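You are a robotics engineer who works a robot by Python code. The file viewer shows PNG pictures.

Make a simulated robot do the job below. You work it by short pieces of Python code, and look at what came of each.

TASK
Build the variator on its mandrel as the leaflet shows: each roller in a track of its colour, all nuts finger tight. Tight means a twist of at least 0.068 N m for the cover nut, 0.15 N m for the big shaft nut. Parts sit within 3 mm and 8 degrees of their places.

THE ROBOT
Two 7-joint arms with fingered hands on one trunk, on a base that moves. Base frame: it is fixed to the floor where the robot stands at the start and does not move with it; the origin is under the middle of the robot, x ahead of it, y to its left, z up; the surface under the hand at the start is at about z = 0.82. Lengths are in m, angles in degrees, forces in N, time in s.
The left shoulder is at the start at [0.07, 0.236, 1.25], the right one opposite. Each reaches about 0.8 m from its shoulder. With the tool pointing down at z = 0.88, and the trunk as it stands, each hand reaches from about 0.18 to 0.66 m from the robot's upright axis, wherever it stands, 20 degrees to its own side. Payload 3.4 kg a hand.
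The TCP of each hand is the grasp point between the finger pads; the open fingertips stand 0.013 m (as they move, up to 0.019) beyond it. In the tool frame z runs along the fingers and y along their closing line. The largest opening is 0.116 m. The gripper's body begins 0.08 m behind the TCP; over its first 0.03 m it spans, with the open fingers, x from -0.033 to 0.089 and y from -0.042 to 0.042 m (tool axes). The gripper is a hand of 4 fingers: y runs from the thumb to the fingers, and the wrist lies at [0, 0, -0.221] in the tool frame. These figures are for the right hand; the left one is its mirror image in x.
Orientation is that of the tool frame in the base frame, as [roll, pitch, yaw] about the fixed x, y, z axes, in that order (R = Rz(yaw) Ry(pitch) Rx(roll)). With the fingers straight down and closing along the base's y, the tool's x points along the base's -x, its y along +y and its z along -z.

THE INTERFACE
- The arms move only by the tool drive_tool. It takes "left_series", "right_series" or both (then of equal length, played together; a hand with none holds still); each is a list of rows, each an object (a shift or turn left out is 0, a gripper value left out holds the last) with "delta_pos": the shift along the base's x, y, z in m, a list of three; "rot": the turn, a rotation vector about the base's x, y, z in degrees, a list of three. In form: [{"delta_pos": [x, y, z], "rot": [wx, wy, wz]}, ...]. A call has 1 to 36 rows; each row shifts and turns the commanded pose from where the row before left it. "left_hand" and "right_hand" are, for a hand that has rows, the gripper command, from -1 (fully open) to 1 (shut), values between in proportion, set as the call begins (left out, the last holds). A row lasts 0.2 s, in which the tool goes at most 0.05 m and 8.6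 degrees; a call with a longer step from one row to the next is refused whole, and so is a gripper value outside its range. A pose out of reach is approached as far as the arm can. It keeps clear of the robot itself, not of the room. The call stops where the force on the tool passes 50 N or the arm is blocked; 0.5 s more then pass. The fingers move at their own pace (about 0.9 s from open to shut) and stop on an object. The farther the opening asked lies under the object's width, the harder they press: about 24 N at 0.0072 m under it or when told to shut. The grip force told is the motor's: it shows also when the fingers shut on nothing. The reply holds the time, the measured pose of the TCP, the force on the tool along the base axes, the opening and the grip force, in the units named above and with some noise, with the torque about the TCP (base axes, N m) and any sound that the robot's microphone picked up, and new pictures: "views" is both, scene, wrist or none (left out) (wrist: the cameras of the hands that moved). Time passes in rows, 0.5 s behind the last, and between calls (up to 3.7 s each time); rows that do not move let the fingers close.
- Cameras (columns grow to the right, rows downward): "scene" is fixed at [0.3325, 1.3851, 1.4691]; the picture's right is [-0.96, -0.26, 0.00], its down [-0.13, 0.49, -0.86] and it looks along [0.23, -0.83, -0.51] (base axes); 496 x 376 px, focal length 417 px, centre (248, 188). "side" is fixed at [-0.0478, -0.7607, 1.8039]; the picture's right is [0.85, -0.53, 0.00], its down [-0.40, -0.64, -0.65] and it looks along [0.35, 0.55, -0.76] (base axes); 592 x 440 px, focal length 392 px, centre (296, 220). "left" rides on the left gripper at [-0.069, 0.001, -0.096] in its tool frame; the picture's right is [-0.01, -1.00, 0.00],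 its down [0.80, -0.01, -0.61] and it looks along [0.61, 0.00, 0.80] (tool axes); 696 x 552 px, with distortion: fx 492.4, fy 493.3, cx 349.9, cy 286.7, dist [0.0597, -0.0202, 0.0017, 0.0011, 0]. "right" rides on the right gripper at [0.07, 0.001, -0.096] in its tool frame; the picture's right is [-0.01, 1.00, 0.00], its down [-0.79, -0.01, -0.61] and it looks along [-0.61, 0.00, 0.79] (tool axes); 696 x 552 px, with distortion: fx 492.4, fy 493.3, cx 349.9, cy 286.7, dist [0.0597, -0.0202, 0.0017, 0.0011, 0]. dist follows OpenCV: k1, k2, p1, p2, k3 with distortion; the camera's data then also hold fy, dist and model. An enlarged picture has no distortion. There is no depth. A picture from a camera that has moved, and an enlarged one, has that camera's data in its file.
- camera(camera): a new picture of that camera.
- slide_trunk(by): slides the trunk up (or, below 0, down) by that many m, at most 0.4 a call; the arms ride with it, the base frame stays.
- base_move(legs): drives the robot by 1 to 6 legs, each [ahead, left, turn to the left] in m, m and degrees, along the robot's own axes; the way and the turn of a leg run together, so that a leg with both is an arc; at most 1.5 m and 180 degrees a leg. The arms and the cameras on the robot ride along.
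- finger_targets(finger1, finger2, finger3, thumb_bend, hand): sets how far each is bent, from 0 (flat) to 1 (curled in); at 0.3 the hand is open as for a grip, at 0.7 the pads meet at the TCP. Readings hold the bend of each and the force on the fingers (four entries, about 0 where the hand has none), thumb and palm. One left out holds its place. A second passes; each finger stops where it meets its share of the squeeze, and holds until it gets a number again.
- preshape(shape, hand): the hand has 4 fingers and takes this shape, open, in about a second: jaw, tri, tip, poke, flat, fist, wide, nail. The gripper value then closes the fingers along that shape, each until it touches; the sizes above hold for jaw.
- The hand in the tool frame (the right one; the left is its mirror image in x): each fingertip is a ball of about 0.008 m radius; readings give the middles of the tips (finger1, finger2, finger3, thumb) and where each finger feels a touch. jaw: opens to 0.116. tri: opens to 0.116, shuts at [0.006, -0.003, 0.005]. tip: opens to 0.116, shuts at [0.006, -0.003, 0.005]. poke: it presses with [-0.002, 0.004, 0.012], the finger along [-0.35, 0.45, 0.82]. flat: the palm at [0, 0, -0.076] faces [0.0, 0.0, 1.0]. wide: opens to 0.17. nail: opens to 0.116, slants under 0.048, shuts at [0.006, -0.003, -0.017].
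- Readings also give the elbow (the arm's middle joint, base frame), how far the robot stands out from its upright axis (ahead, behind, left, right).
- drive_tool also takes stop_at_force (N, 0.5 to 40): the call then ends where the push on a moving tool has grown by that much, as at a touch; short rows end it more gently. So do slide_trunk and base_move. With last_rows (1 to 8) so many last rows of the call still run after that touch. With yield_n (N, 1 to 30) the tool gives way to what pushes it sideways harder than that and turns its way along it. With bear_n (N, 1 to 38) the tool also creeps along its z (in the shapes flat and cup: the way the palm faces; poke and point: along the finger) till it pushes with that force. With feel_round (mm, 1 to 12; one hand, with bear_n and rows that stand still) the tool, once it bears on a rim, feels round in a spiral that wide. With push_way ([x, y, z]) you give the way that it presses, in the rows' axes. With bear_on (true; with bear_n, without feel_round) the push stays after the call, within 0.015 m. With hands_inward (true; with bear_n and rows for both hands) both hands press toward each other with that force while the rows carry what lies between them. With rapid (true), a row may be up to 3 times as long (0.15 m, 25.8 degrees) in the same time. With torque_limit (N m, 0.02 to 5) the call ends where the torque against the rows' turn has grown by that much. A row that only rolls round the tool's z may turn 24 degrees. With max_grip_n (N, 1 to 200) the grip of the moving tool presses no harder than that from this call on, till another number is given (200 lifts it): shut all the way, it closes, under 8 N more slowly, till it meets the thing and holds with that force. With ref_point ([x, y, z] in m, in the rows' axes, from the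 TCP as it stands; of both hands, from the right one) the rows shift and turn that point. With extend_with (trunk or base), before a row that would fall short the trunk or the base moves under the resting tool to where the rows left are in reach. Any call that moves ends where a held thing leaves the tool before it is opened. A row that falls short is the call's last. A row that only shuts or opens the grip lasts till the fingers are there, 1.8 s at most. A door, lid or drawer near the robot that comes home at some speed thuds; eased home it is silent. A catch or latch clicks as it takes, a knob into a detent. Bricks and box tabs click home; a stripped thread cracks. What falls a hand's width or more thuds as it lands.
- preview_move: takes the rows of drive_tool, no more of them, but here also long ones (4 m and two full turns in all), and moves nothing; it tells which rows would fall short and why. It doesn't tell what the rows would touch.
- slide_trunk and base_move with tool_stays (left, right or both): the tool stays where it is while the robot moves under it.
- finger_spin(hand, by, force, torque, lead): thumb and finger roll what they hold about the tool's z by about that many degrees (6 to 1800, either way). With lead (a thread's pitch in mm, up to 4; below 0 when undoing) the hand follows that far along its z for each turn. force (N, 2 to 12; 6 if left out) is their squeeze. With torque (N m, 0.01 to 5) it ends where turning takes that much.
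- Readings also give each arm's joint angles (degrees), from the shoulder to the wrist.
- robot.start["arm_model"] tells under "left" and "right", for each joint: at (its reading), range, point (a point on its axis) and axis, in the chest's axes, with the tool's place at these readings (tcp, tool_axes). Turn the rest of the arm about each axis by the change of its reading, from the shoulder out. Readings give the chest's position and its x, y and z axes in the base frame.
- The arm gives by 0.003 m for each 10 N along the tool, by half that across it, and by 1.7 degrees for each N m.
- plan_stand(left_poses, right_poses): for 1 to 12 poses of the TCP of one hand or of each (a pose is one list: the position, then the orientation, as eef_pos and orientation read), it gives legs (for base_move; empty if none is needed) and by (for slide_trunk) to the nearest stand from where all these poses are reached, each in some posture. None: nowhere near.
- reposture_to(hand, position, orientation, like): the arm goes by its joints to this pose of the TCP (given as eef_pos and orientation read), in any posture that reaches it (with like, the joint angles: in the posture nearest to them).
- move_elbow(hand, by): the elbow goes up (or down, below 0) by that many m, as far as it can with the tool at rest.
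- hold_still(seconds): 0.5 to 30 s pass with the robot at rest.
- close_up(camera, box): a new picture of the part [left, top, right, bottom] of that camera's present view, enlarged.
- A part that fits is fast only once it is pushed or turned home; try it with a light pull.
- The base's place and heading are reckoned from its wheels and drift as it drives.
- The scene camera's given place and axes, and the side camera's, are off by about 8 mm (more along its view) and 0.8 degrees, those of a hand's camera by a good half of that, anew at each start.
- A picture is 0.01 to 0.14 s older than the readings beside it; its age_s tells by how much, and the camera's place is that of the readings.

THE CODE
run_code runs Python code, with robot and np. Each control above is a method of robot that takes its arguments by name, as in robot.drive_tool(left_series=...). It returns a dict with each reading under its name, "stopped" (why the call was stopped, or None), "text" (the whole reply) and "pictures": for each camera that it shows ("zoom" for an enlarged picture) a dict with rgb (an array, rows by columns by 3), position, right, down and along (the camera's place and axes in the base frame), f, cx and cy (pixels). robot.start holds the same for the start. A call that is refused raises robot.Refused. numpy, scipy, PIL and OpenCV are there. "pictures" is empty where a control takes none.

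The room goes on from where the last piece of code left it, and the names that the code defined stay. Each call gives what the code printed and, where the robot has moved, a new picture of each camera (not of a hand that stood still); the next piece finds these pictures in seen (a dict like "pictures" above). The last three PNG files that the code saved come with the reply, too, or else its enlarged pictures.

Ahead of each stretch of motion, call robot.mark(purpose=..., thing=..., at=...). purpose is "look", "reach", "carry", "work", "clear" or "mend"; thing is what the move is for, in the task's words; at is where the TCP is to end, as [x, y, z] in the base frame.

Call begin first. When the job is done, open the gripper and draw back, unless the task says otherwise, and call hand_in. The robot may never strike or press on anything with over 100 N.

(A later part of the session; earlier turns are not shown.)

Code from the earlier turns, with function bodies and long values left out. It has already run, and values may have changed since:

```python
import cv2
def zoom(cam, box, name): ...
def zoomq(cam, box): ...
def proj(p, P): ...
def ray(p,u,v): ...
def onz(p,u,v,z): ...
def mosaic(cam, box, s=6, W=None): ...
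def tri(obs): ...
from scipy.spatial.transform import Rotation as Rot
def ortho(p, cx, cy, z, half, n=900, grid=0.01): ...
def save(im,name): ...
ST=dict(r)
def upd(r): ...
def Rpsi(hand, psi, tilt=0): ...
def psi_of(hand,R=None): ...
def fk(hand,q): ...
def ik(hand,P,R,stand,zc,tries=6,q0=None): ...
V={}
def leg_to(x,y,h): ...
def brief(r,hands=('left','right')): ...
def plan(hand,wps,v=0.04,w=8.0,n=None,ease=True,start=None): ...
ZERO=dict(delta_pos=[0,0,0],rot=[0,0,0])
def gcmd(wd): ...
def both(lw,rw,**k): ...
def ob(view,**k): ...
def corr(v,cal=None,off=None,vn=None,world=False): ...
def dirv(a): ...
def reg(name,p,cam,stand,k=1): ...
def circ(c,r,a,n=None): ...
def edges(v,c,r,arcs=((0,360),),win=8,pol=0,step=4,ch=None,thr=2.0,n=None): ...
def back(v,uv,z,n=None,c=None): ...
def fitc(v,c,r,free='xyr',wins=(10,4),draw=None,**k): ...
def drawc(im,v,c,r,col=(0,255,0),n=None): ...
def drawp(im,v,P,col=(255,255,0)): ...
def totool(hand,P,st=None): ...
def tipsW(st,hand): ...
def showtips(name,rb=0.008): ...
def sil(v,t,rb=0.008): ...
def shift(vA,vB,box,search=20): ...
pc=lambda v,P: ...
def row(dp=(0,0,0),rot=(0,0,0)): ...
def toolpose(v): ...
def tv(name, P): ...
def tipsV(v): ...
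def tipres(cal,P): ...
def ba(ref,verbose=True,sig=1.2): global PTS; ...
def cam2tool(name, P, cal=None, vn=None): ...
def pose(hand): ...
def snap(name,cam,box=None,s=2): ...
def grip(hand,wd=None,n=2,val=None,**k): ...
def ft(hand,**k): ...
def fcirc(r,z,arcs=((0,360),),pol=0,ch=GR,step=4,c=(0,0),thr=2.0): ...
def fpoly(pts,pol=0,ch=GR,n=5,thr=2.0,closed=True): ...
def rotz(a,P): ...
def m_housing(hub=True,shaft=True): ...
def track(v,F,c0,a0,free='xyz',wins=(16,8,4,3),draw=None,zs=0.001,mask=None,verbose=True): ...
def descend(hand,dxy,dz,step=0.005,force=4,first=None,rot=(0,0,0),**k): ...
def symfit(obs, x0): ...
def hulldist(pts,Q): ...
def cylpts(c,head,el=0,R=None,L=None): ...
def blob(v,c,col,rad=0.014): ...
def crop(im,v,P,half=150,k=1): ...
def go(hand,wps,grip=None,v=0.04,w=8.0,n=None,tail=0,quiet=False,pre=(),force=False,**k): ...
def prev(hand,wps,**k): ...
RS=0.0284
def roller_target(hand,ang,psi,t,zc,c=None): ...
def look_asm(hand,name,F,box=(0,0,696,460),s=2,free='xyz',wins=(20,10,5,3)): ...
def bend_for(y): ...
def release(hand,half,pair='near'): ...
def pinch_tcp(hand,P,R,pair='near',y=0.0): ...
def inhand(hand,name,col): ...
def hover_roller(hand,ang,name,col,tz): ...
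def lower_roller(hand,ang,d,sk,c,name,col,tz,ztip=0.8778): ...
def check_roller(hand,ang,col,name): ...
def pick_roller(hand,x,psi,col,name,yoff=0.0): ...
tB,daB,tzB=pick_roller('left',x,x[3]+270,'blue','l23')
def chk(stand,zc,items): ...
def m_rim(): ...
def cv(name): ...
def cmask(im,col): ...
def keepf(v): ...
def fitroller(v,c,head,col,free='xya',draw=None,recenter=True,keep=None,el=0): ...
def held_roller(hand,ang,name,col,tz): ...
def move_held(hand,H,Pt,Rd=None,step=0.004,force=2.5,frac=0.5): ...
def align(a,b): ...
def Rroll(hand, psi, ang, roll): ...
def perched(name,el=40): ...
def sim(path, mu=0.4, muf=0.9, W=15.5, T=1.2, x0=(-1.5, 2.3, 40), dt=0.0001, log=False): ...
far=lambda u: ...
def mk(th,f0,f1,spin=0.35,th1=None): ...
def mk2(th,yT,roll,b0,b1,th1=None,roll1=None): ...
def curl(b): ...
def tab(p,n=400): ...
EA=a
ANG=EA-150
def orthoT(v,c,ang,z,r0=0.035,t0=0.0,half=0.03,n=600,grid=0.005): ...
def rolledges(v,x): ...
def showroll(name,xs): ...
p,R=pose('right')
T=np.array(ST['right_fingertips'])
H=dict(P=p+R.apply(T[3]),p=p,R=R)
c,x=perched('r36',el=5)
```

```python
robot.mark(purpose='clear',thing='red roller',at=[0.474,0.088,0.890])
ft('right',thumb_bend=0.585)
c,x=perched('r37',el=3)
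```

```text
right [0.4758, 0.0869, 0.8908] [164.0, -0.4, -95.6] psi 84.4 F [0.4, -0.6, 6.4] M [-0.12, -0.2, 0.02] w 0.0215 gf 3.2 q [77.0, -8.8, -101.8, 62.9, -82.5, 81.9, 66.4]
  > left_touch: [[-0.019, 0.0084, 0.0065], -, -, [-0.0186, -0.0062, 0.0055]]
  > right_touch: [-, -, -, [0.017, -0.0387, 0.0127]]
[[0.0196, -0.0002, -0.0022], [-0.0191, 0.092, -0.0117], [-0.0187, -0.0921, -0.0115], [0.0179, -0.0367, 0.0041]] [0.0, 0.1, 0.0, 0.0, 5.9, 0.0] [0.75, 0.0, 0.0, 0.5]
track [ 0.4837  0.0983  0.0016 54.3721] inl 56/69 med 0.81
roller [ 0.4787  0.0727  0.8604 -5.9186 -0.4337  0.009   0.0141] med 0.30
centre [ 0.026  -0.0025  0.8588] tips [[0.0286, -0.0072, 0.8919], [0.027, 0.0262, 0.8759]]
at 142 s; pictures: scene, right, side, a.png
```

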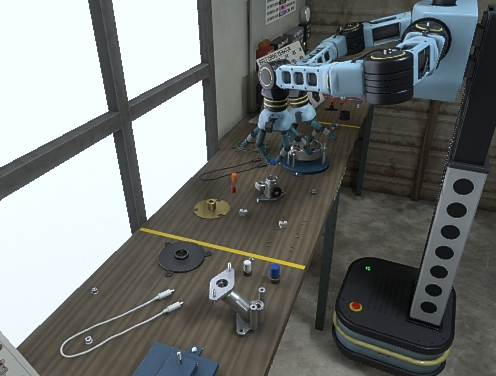

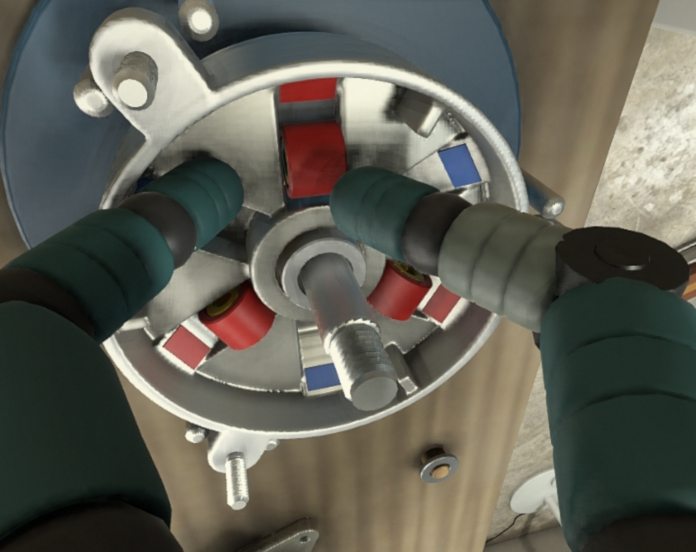

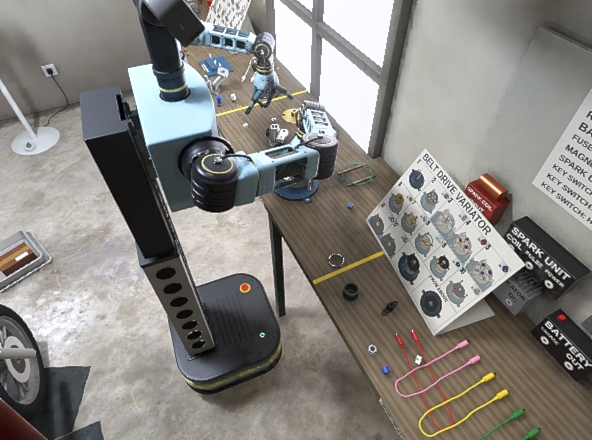

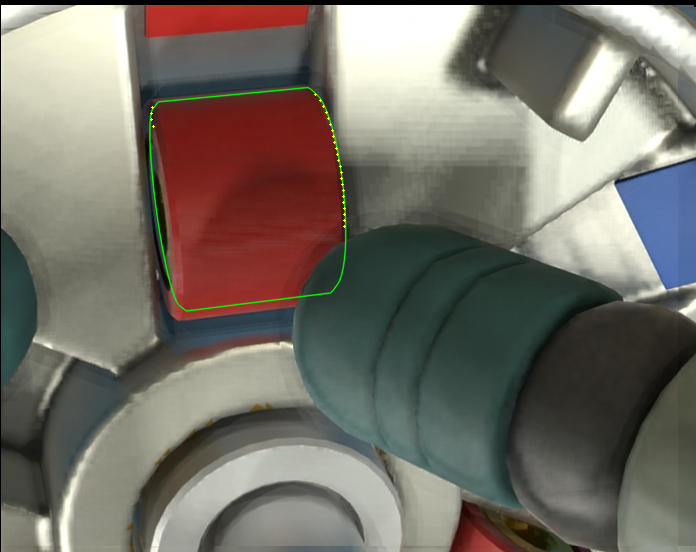

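```python
snap('sdL','side',[320,140,440,250],s=6); v=cv('sdL'); im=v['rgb'].copy()
Rb=Rpsi('right',30); G=pinch_tcp('right',[0.579,-0.0975,0.8343],Rb); print(G)
pts=[G+Rb.apply(t) for t in ([-0.019,0.092,-0.011],[-0.019,-0.092,-0.011],[0.019,0.02,0.005],[0.019,-0.02,0.005])]+[np.array(q) for q in ([0.585,-0.164,0.82],[0.73,-0.20,1.087],[0.658,-0.1815,0.82],[0.658,-0.158,0.82],[0.8,-0.215,0.82])]
for q in proj(v,np.array(pts)): cv2.circle(im,(int(q[0]),int(q[1])),3,(255,0,255),-1)
v2=cv('r10'); 
save(im,'a.png'); save(v2['rgb'],'b.png'); save(cv('r9')['rgb'],'c.png')
```

```text
[ 0.5955 -0.088   0.8393]
at 142 s; pictures: a.png, b.png, c.png
```

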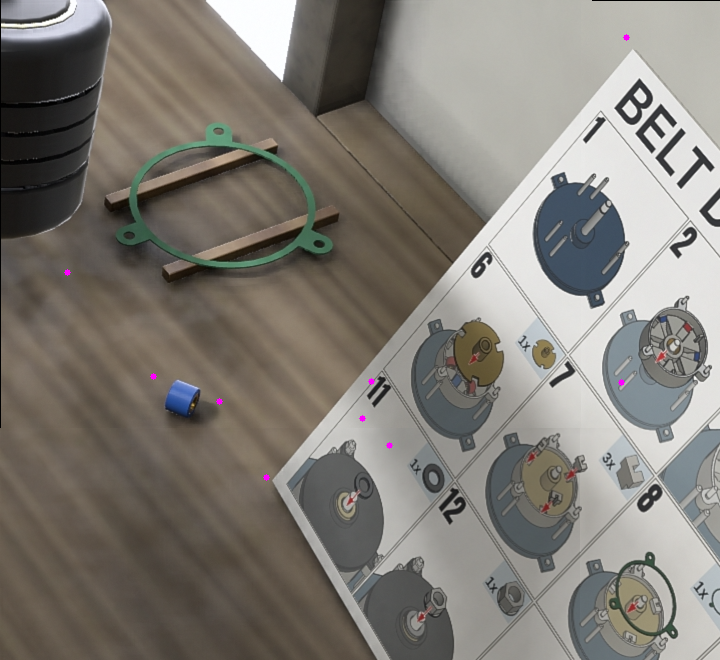

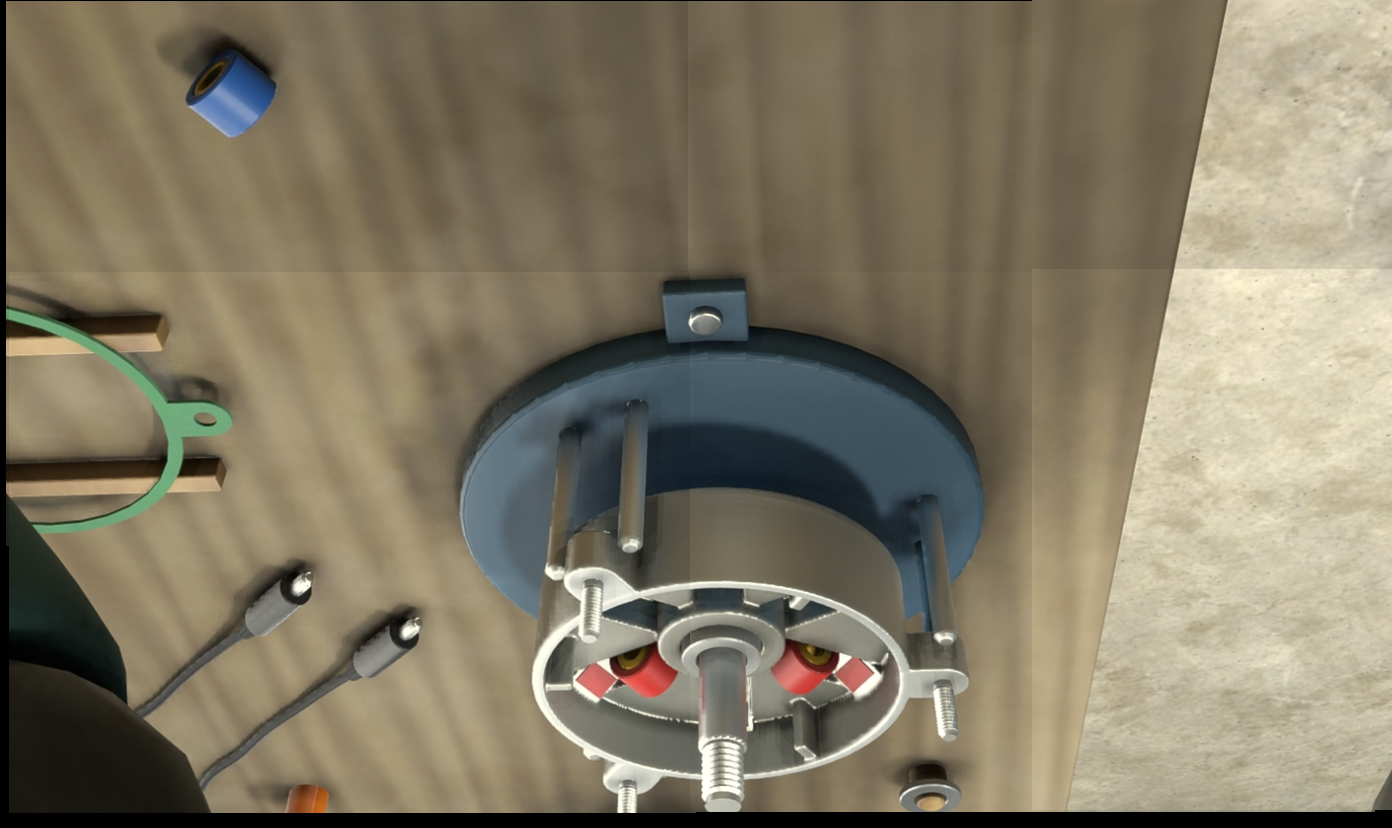

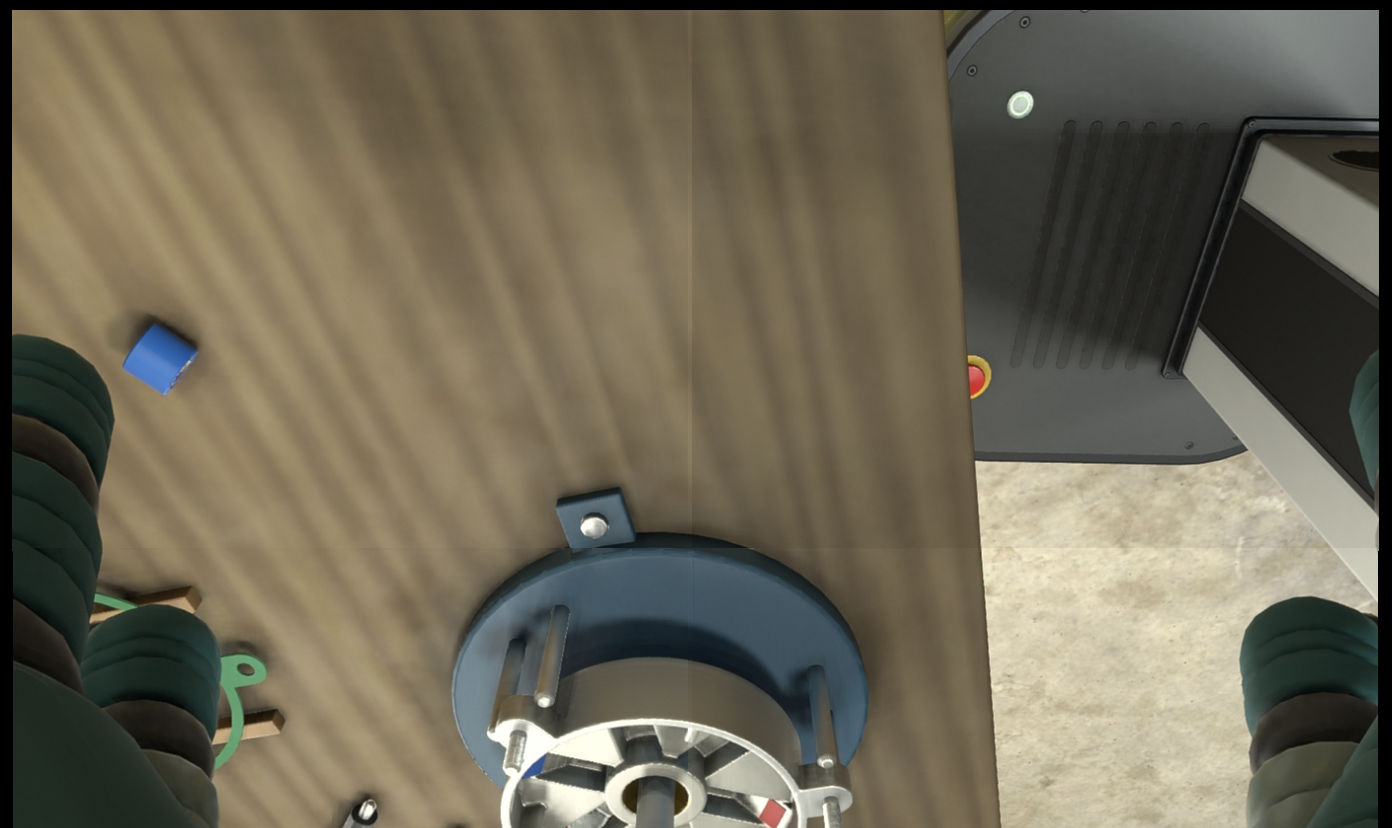

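```python
def duo(lw,rw,ld=0,rd=0,tail=0,v=0.04,w=8.0,lk={},**k):
    a=plan('left',lw,v=v,w=w); b=plan('right',rw,v=v,w=w); n=max(len(a)+ld,len(b)+rd)
    a=[ZERO]*ld+plan('left',lw,v=v,w=w,n=n-ld); b=[ZERO]*rd+plan('right',rw,v=v,w=w,n=n-rd)
    n=max(len(a),len(b))+tail; a+=[ZERO]*(n-len(a)); b+=[ZERO]*(n-len(b)); assert n<=36,n
    t=robot.preview_move(left_series=a,right_series=b)['text']
    if not t.startswith('every row is in reach'): raise RuntimeError(t.split('\n')[0])
    r=upd(robot.drive_tool(left_series=a,right_series=b,**k)); brief(r,('left','right')); return r
ANGL=EA+30; tB=np.array([-0.019,0.0005,0.011])
TL,RL_=roller_target('left',ANGL,ANGL+180-daB,tB,0.873)
p,R=pose('right'); Rb=Rpsi('right',29.4); G=pinch_tcp('right',[0.579,-0.0975,0.8343],Rb)
robot.mark(purpose='carry',thing='blue roller',at=[round(float(q),3) for q in TL])
rw=[(p+[0,0,0.02],Rroll('right',ANG+180,ANG,13)),(p+[0.002,-0.003,0.062],Rroll('right',ANG+180,ANG,3)),((0.555,-0.02,0.955),Rpsi('right',48)),(G+[0,0.002,0.075],Rb),(G+[0,0,0.04],Rb)]
lw=[((0.50,0.22,0.968),Rpsi('left',266)),(TL+[0,0.003,0.062],RL_),(TL+[0,0,0.022],RL_)]
duo(lw,rw,ld=4,tail=1)
H=held_roller('left',ANGL,'l25','blue',0.011)
```

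```text
left [0.4851, 0.1057, 0.9041] [179.9, -0.1, -95.7] psi -95.7 F [-0.1, 0.7, -0.5] M [-0.03, 0.0, 0.02] w 0.0101 gf 8.1 q [85.2, 41.8, -107.9, 116.6, -103.2, 72.9, 82.0]
right [0.596, -0.0921, 0.878] [179.6, 0.2, -150.3] psi 29.7 F [0.2, 0.0, -0.3] M [-0.02, 0.03, 0.01] w 0.023 gf 0.1 q [80.8, 13.6, -104.3, 67.4, -92.1, 71.0, 105.3]
  > left_touch: [[-0.0187, 0.0082, 0.0065], -, -, [-0.0196, -0.0063, 0.0052]]
  > left joints allow a turn about the tool's z of: [250.0, -90.0]
  > right joints allow a turn about the tool's z of: [60.0, -270.0]
track [ 0.4844  0.0983 -0.0004 54.3721] inl 57/98 med 1.02
roller [  0.4873   0.1248   0.8916 174.919   -3.5715   0.009    0.0141] med 0.24
in tool [-19.5   0.5  11. ] track frame [ 0.0274 -0.0004  0.8936] skew 0.5 el -3.6
at 146 s; pictures: scene, right, left, side, a.png
```

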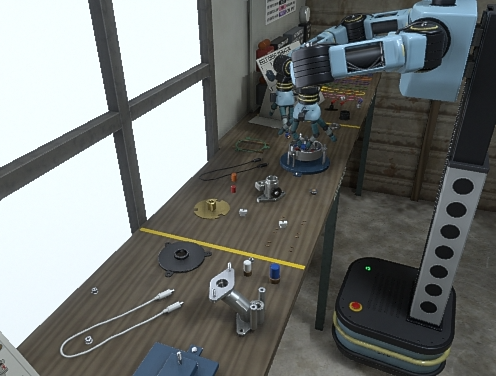

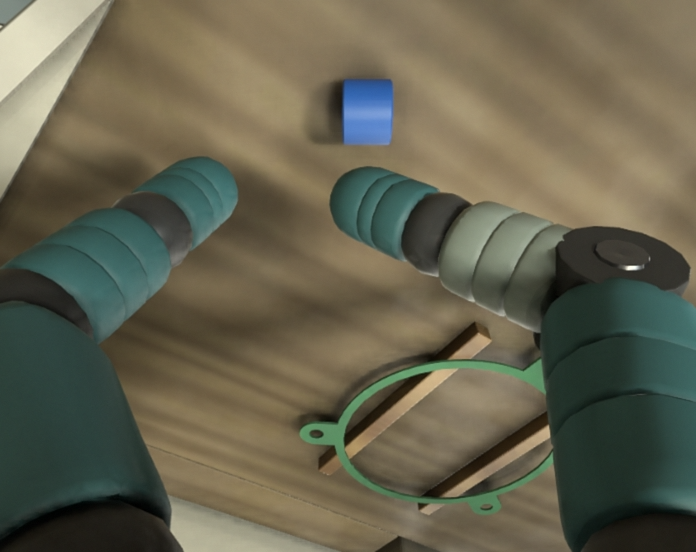

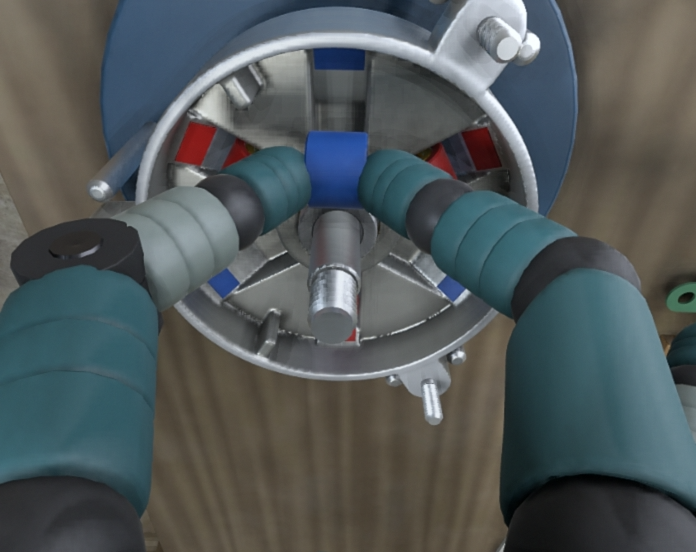

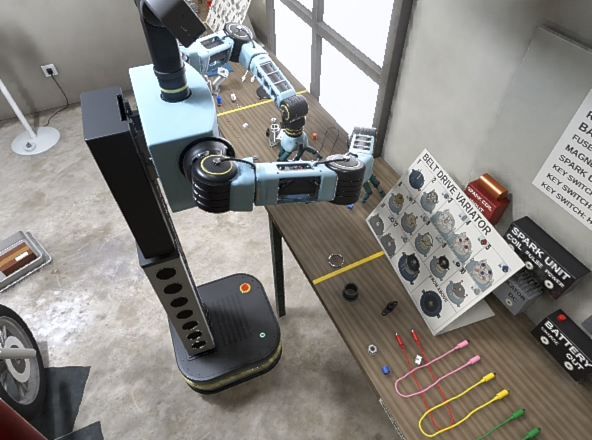

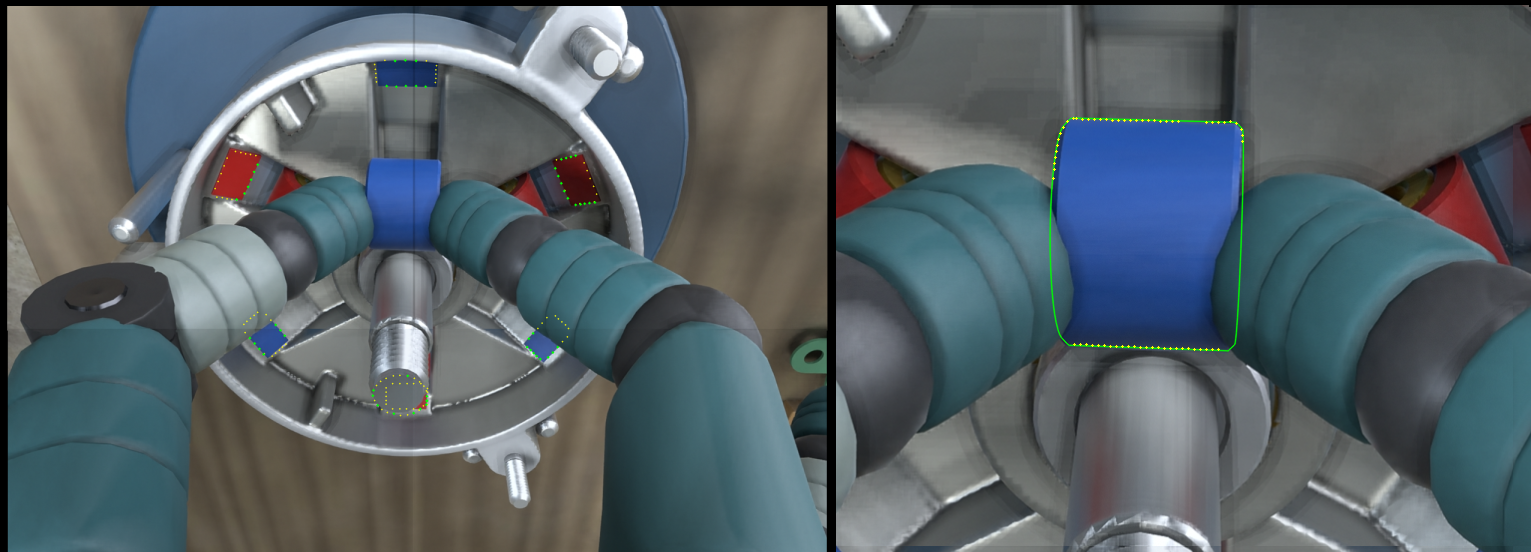

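```python
c=H['c']; Pt=np.r_[c[:2],0]+RS*dirv(ANGL)+[0,0,0.8728+c[2]]
move_held('left',H,Pt,Rot.from_euler('z',-0.5,degrees=True),step=0.004,force=2.5)
H=held_roller('left',ANGL,'l26','blue',0.011); print('tips',rotz(-ANGL,tipsV(V['l26z'])-H['c'])[[0,3]].round(4).tolist())
snap('r38','right',[0,0,696,552],s=2); v=cv('r38'); im=v['rgb'].copy()
xb=fitroller(v,[0.579,-0.0975,0.8295],119.4,'blue',free='xya',draw=im); save(im,'b.png')
```

```text
left [0.4842, 0.1063, 0.8845] [179.9, -0.1, -96.3] psi -96.3 F [1.7, 0.5, 0.3] M [0.0, -0.05, -0.02] w 0.01 gf 7.8 q [83.0, 41.2, -109.1, 115.2, -105.6, 71.0, 81.6]
  > left_touch: [[-0.0188, 0.008, 0.0064], -, -, [-0.019, -0.0065, 0.0049]]
  > left joints allow a turn about the tool's z of: [250.0, -90.0]
[7.4, 0.1, 0.0, 0.1, 8.4, 0.0]
track [ 0.4841  0.0977  0.0003 54.3721] inl 58/82 med 0.62
roller [  0.4872   0.1261   0.8738 179.5154 -12.2302   0.009    0.0141] med 0.44
in tool [-19.6  -0.2  11. ] track frame [ 0.0287 -0.0002  0.8738] skew 5.1 el -12.2
tips [[0.0278, 0.0127, 0.879], [0.0287, -0.0115, 0.8798]]
roller [  0.5764  -0.0998   0.8295 118.2525   0.       0.009    0.0141] med 0.47
at 147 s; pictures: scene, left, side, a.png, b.png
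```

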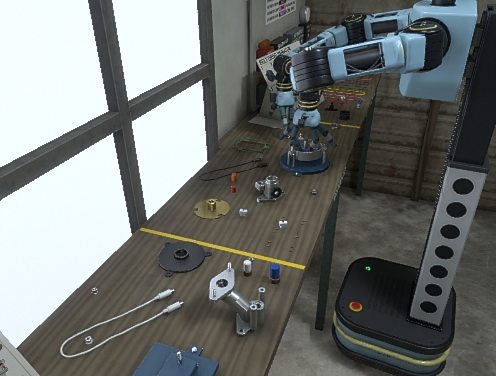

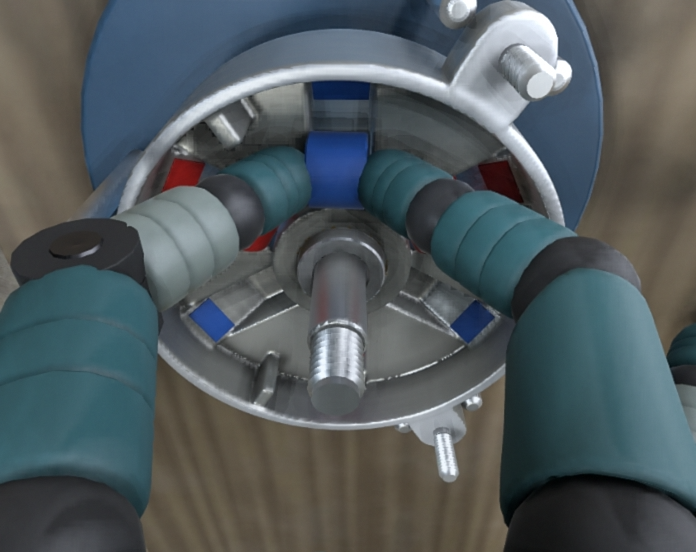

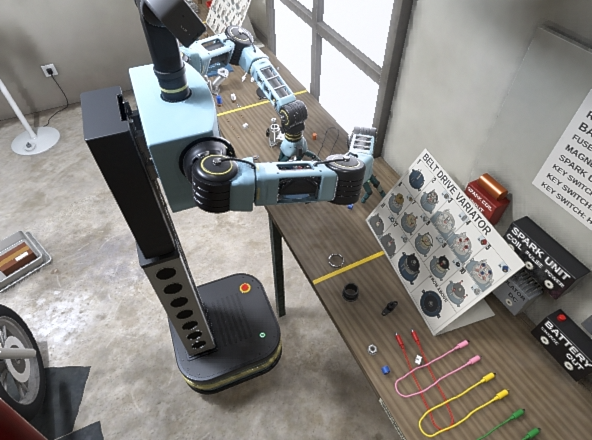

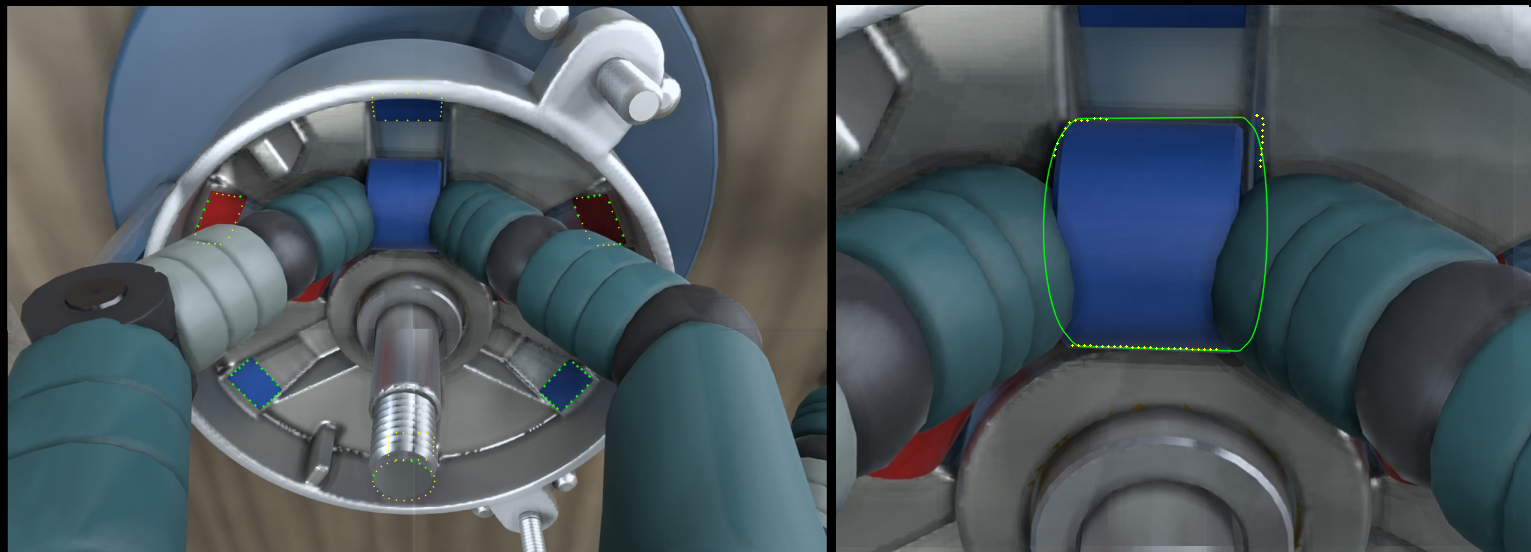

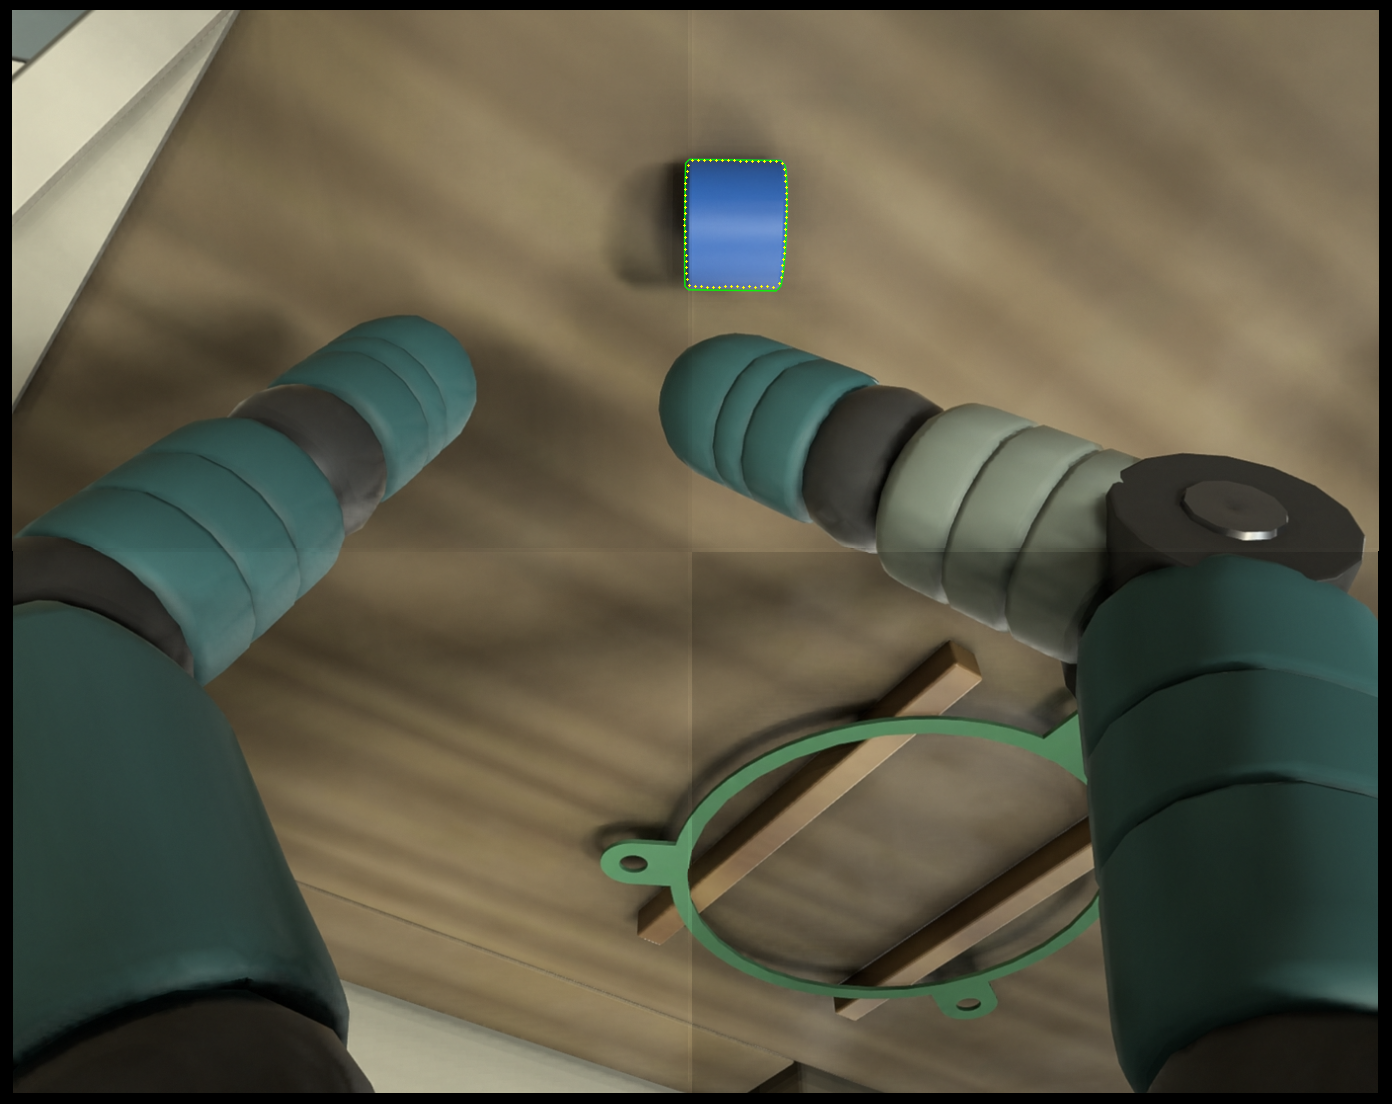

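```python
robot.mark(purpose='clear',thing='blue roller',at=[0.484,0.106,0.885])
release('left',0.0165)
snap('l27z','left',[232,92,464,276],s=3); save(cv('l27z')['rgb'],'a.png')
v=cv('r38')
print('leaflet base',onz(v,238,10,0.8205),onz(v,12,415,0.8205))
```

```text
left [0.4833, 0.1082, 0.8853] [179.9, -0.2, -96.3] psi -96.3 F [-0.3, -0.6, 0.7] M [0.0, 0.0, 0.05] w 0.0214 gf 0.1 q [83.0, 41.3, -109.1, 115.2, -105.6, 70.9, 81.6]
[[-0.0193, 0.0189, 0.0051], [0.0194, 0.0923, -0.0104], [0.0194, -0.0919, -0.0116], [-0.0188, -0.0183, 0.0048]] [0.1, 0.0, 0.0, 0.0, 0.0, 0.1] [0.63, 0.0, 0.01, 0.63]
leaflet base [ 0.5862 -0.1725  0.8205] [ 0.6692 -0.1929  0.8205]
at 148 s; pictures: scene, left, side, a.png
```

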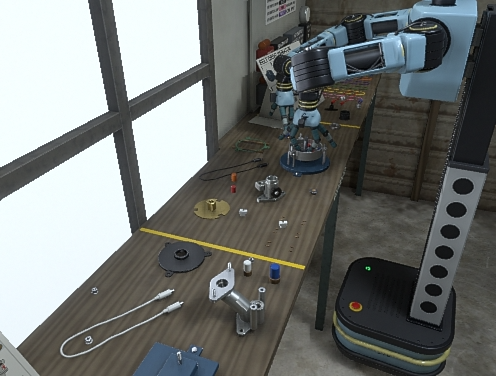

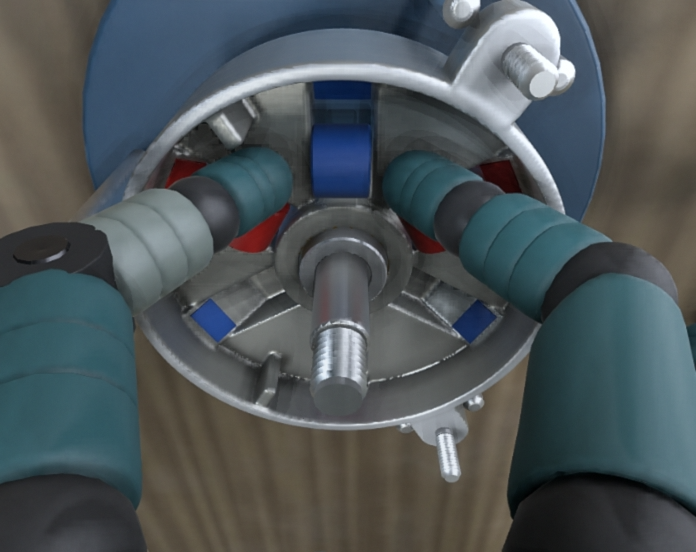

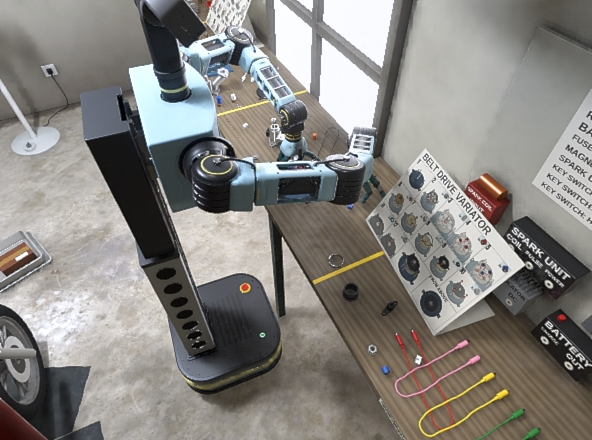

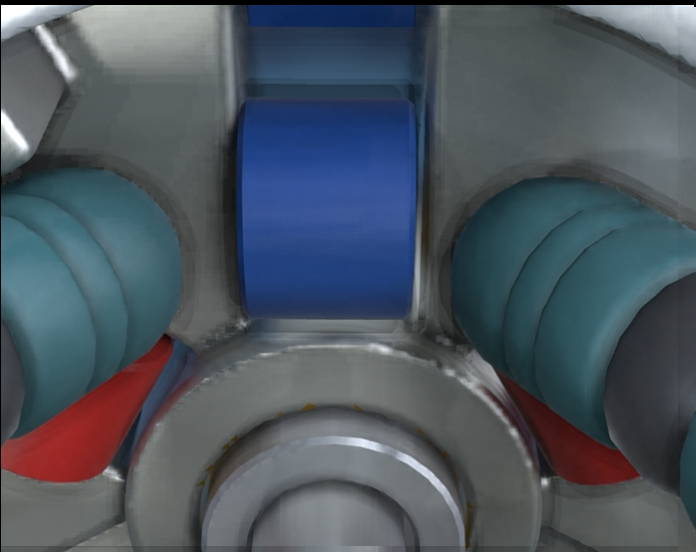

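```python
v=cv('l22w'); print(v['position'],v['stand'] if 'stand' in v else None, V['l22w']['stand']); save(v['rgb'],'a.png')
save(ortho(v,0.697,0.452,0.8235,0.075,n=750),'b.png')
from PIL import Image
im=np.array(Image.open('rect.png').convert('RGB')); print(im.shape); save(im,'c.png')
```

```text
[0.6324 0.6005 0.9711] 1 1
(1150, 1500, 3)
at 148 s; pictures: a.png, b.png, c.png
```

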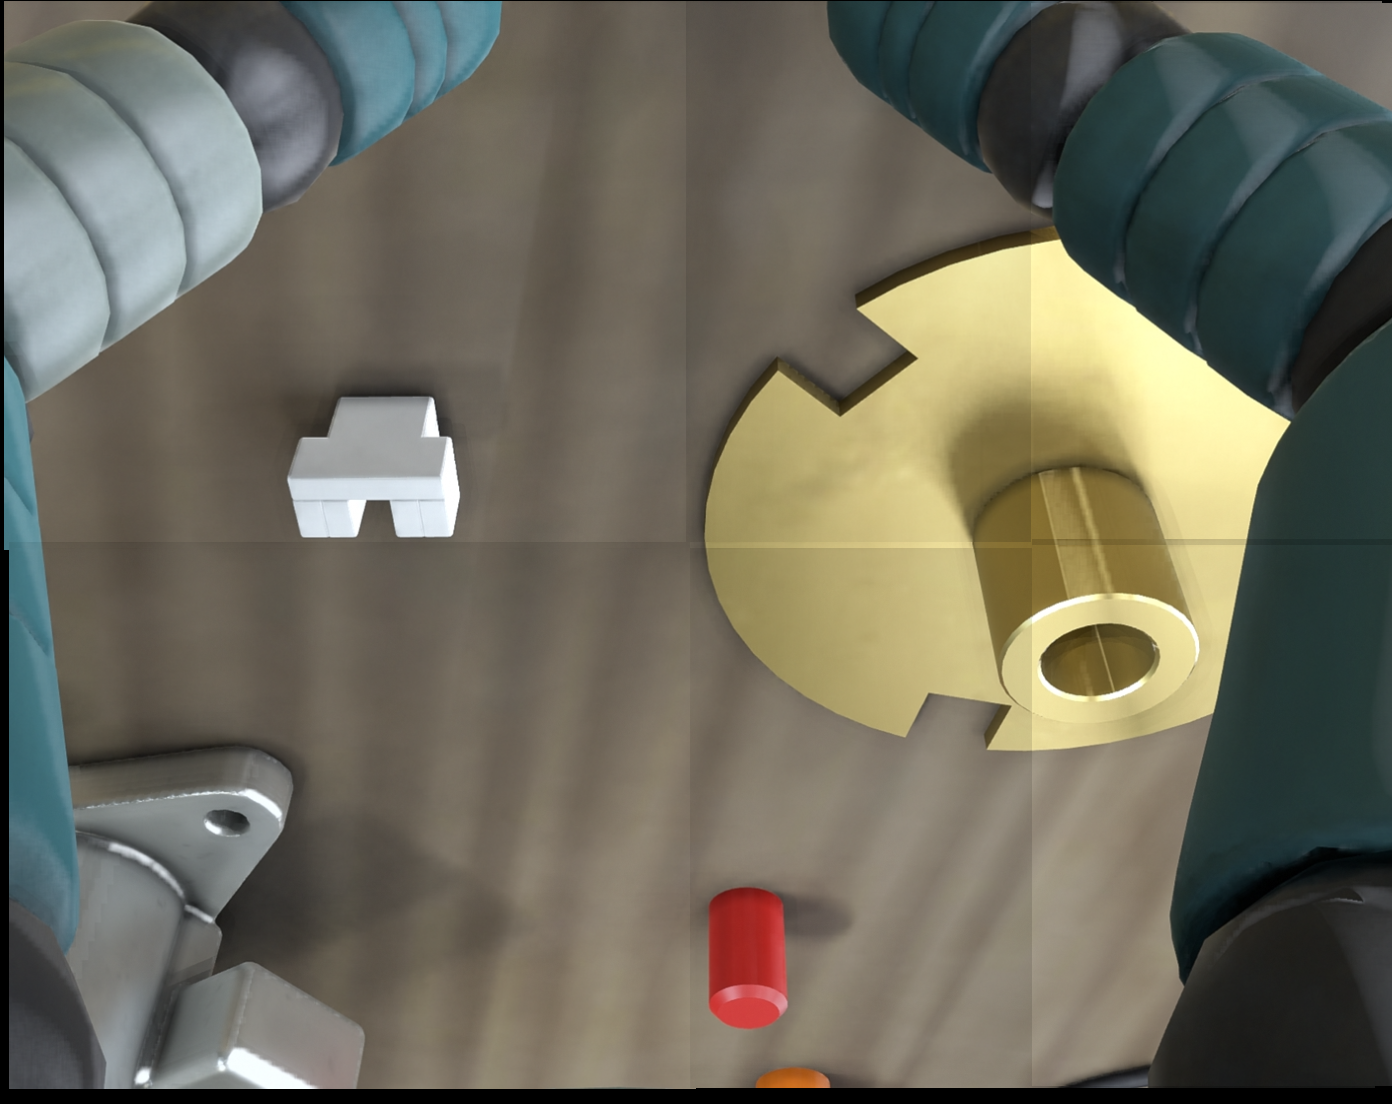

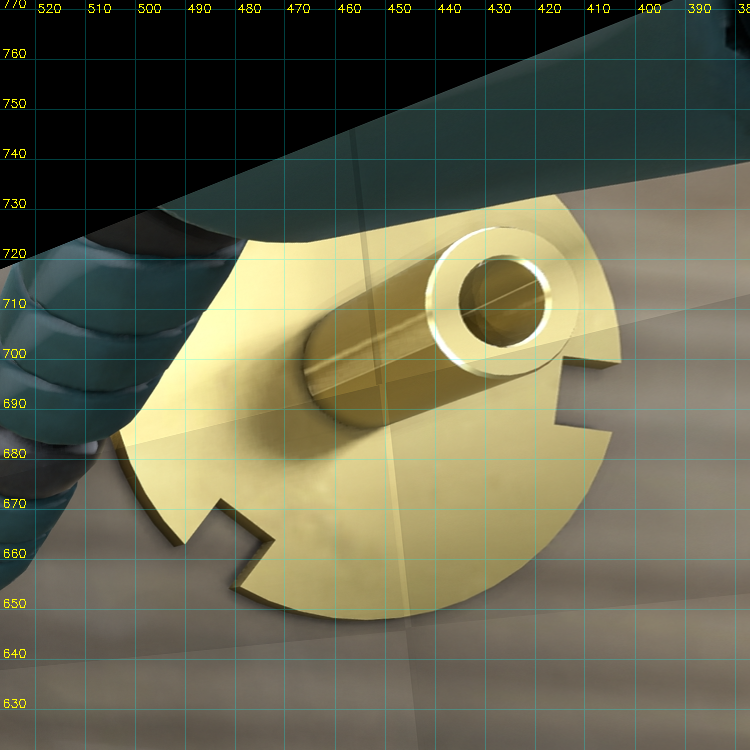

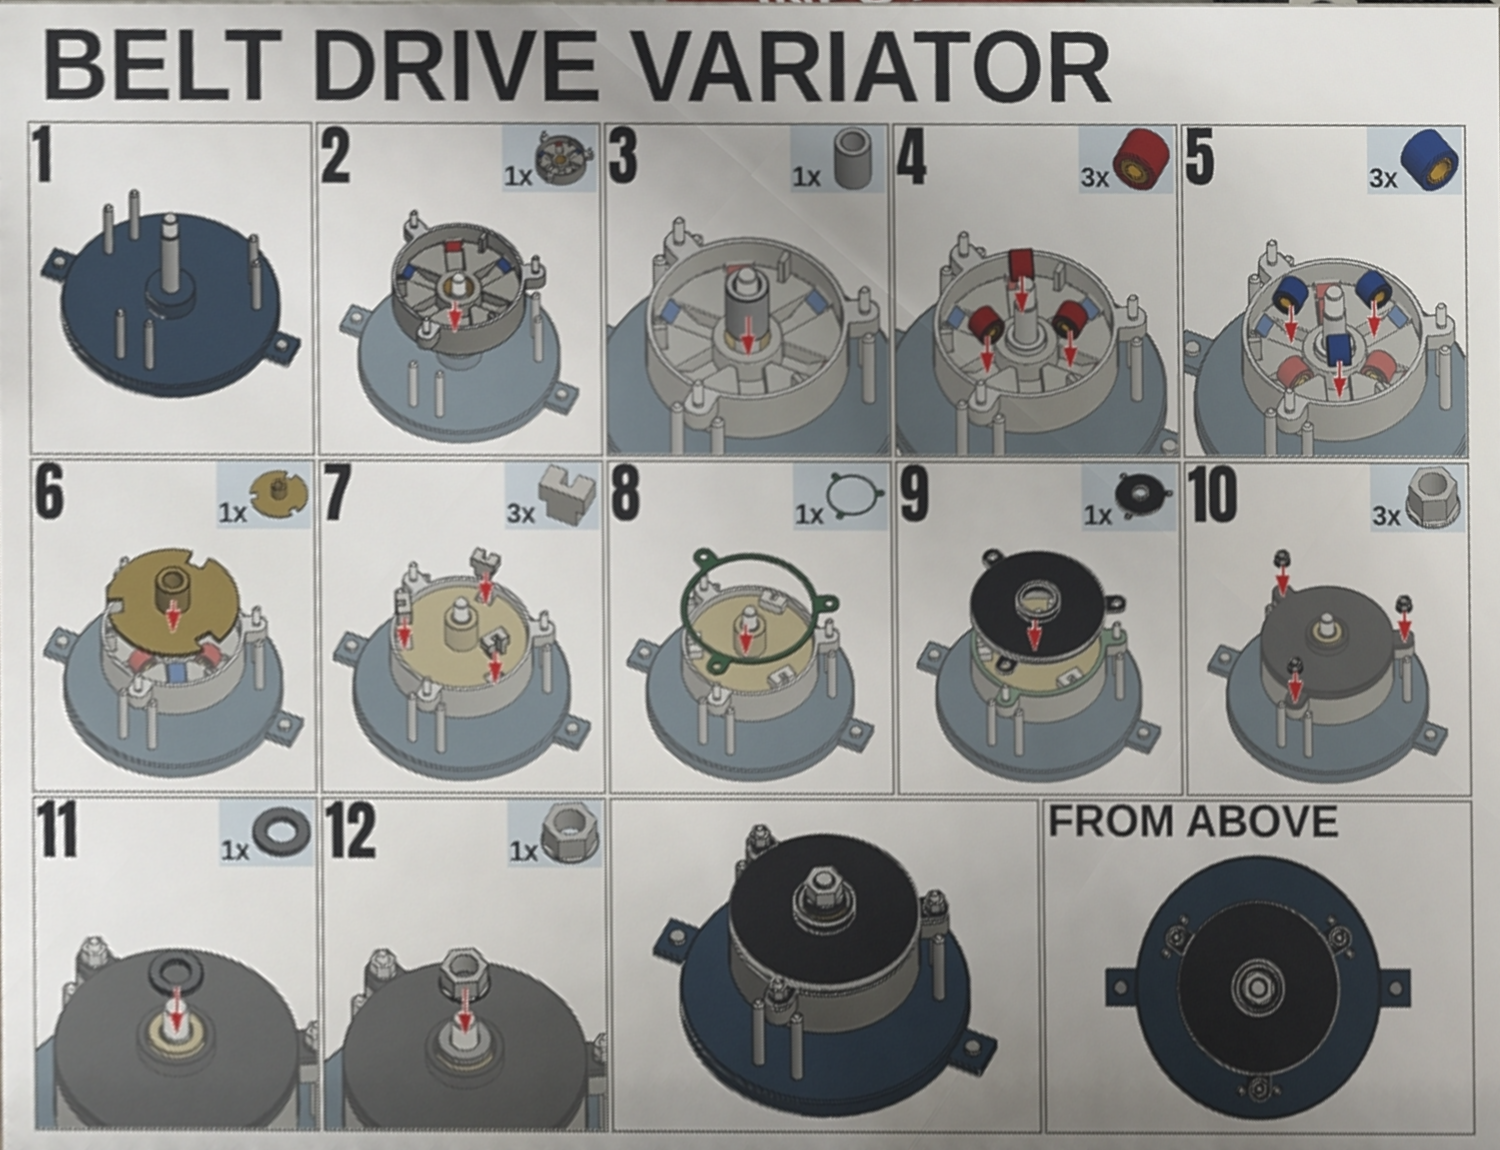

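```python
Rb=Rpsi('right',xb[3]-90); G=pinch_tcp('right',xb[:3]+[0,0,0.0048],Rb)
robot.mark(purpose='reach',thing='blue roller',at=[round(float(q),3) for q in G])
ft('right',finger1=0.6,thumb_bend=0.6)
PL=np.array([0.699,0.4535,0.838]); Rp=Rpsi('left',280); GP=pinch_tcp('left',PL,Rp)
p,R=pose('left')
lw=[(p+[0,0,0.025],None),(p+[0.004,0.008,0.07],None),((0.59,0.27,0.985),Rpsi('left',272)),(GP+[0,0,0.085],Rp),(GP+[0,0,0.045],Rp)]
rw=[(G+[0,0,0.02],Rb),(G,Rb)]
duo(lw,rw,tail=1)
t,da,im=inhand('right','r39','blue'); save(im,'a.png'); print(ST['right_fingertips'])
```

```text
right [0.5963, -0.0921, 0.8781] [179.6, 0.3, -150.3] psi 29.7 F [0.4, -0.2, 0.8] M [0.0, -0.01, 0.03] w 0.0292 gf 0.1 q [80.8, 13.6, -104.3, 67.4, -92.1, 71.0, 105.3]
[[0.0185, 0.0212, 0.0049], [-0.0191, 0.092, -0.0117], [-0.0187, -0.0921, -0.0115], [0.0176, -0.023, 0.0052]] [0.0, 0.0, 0.0, 0.0, 0.0, 0.0] [0.61, 0.0, 0.0, 0.6]
left [0.7017, 0.4341, 0.8857] [179.9, 0.1, -79.8] psi -79.8 F [0.0, -0.5, 0.0] M [-0.03, 0.0, 0.01] w 0.0204 gf 0.0 q [79.2, 53.3, -102.4, 50.8, -81.6, 69.6, 17.2]
right [0.5937, -0.09, 0.8395] [-179.9, -0.1, -151.8] psi 28.2 F [0.4, 0.5, 0.4] M [-0.01, -0.04, 0.01] w 0.0303 gf 0.1 q [76.5, 11.1, -106.0, 62.6, -94.0, 67.5, 105.8]
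  > left joints allow a turn about the tool's z of: [190.0, -150.0]
  > right joints allow a turn about the tool's z of: [60.0, -270.0]
roller [  0.5776  -0.0994   0.8273 118.4957   0.1031   0.009    0.0141] med 0.66
in tool [18.8 -2.1 12.2] skew 0.5 el 0.1
[[0.0181, 0.0223, 0.0049], [-0.0191, 0.092, -0.0117], [-0.0187, -0.0921, -0.0115], [0.0176, -0.023, 0.0052]]
at 153 s; pictures: scene, right, left, side, a.png
```

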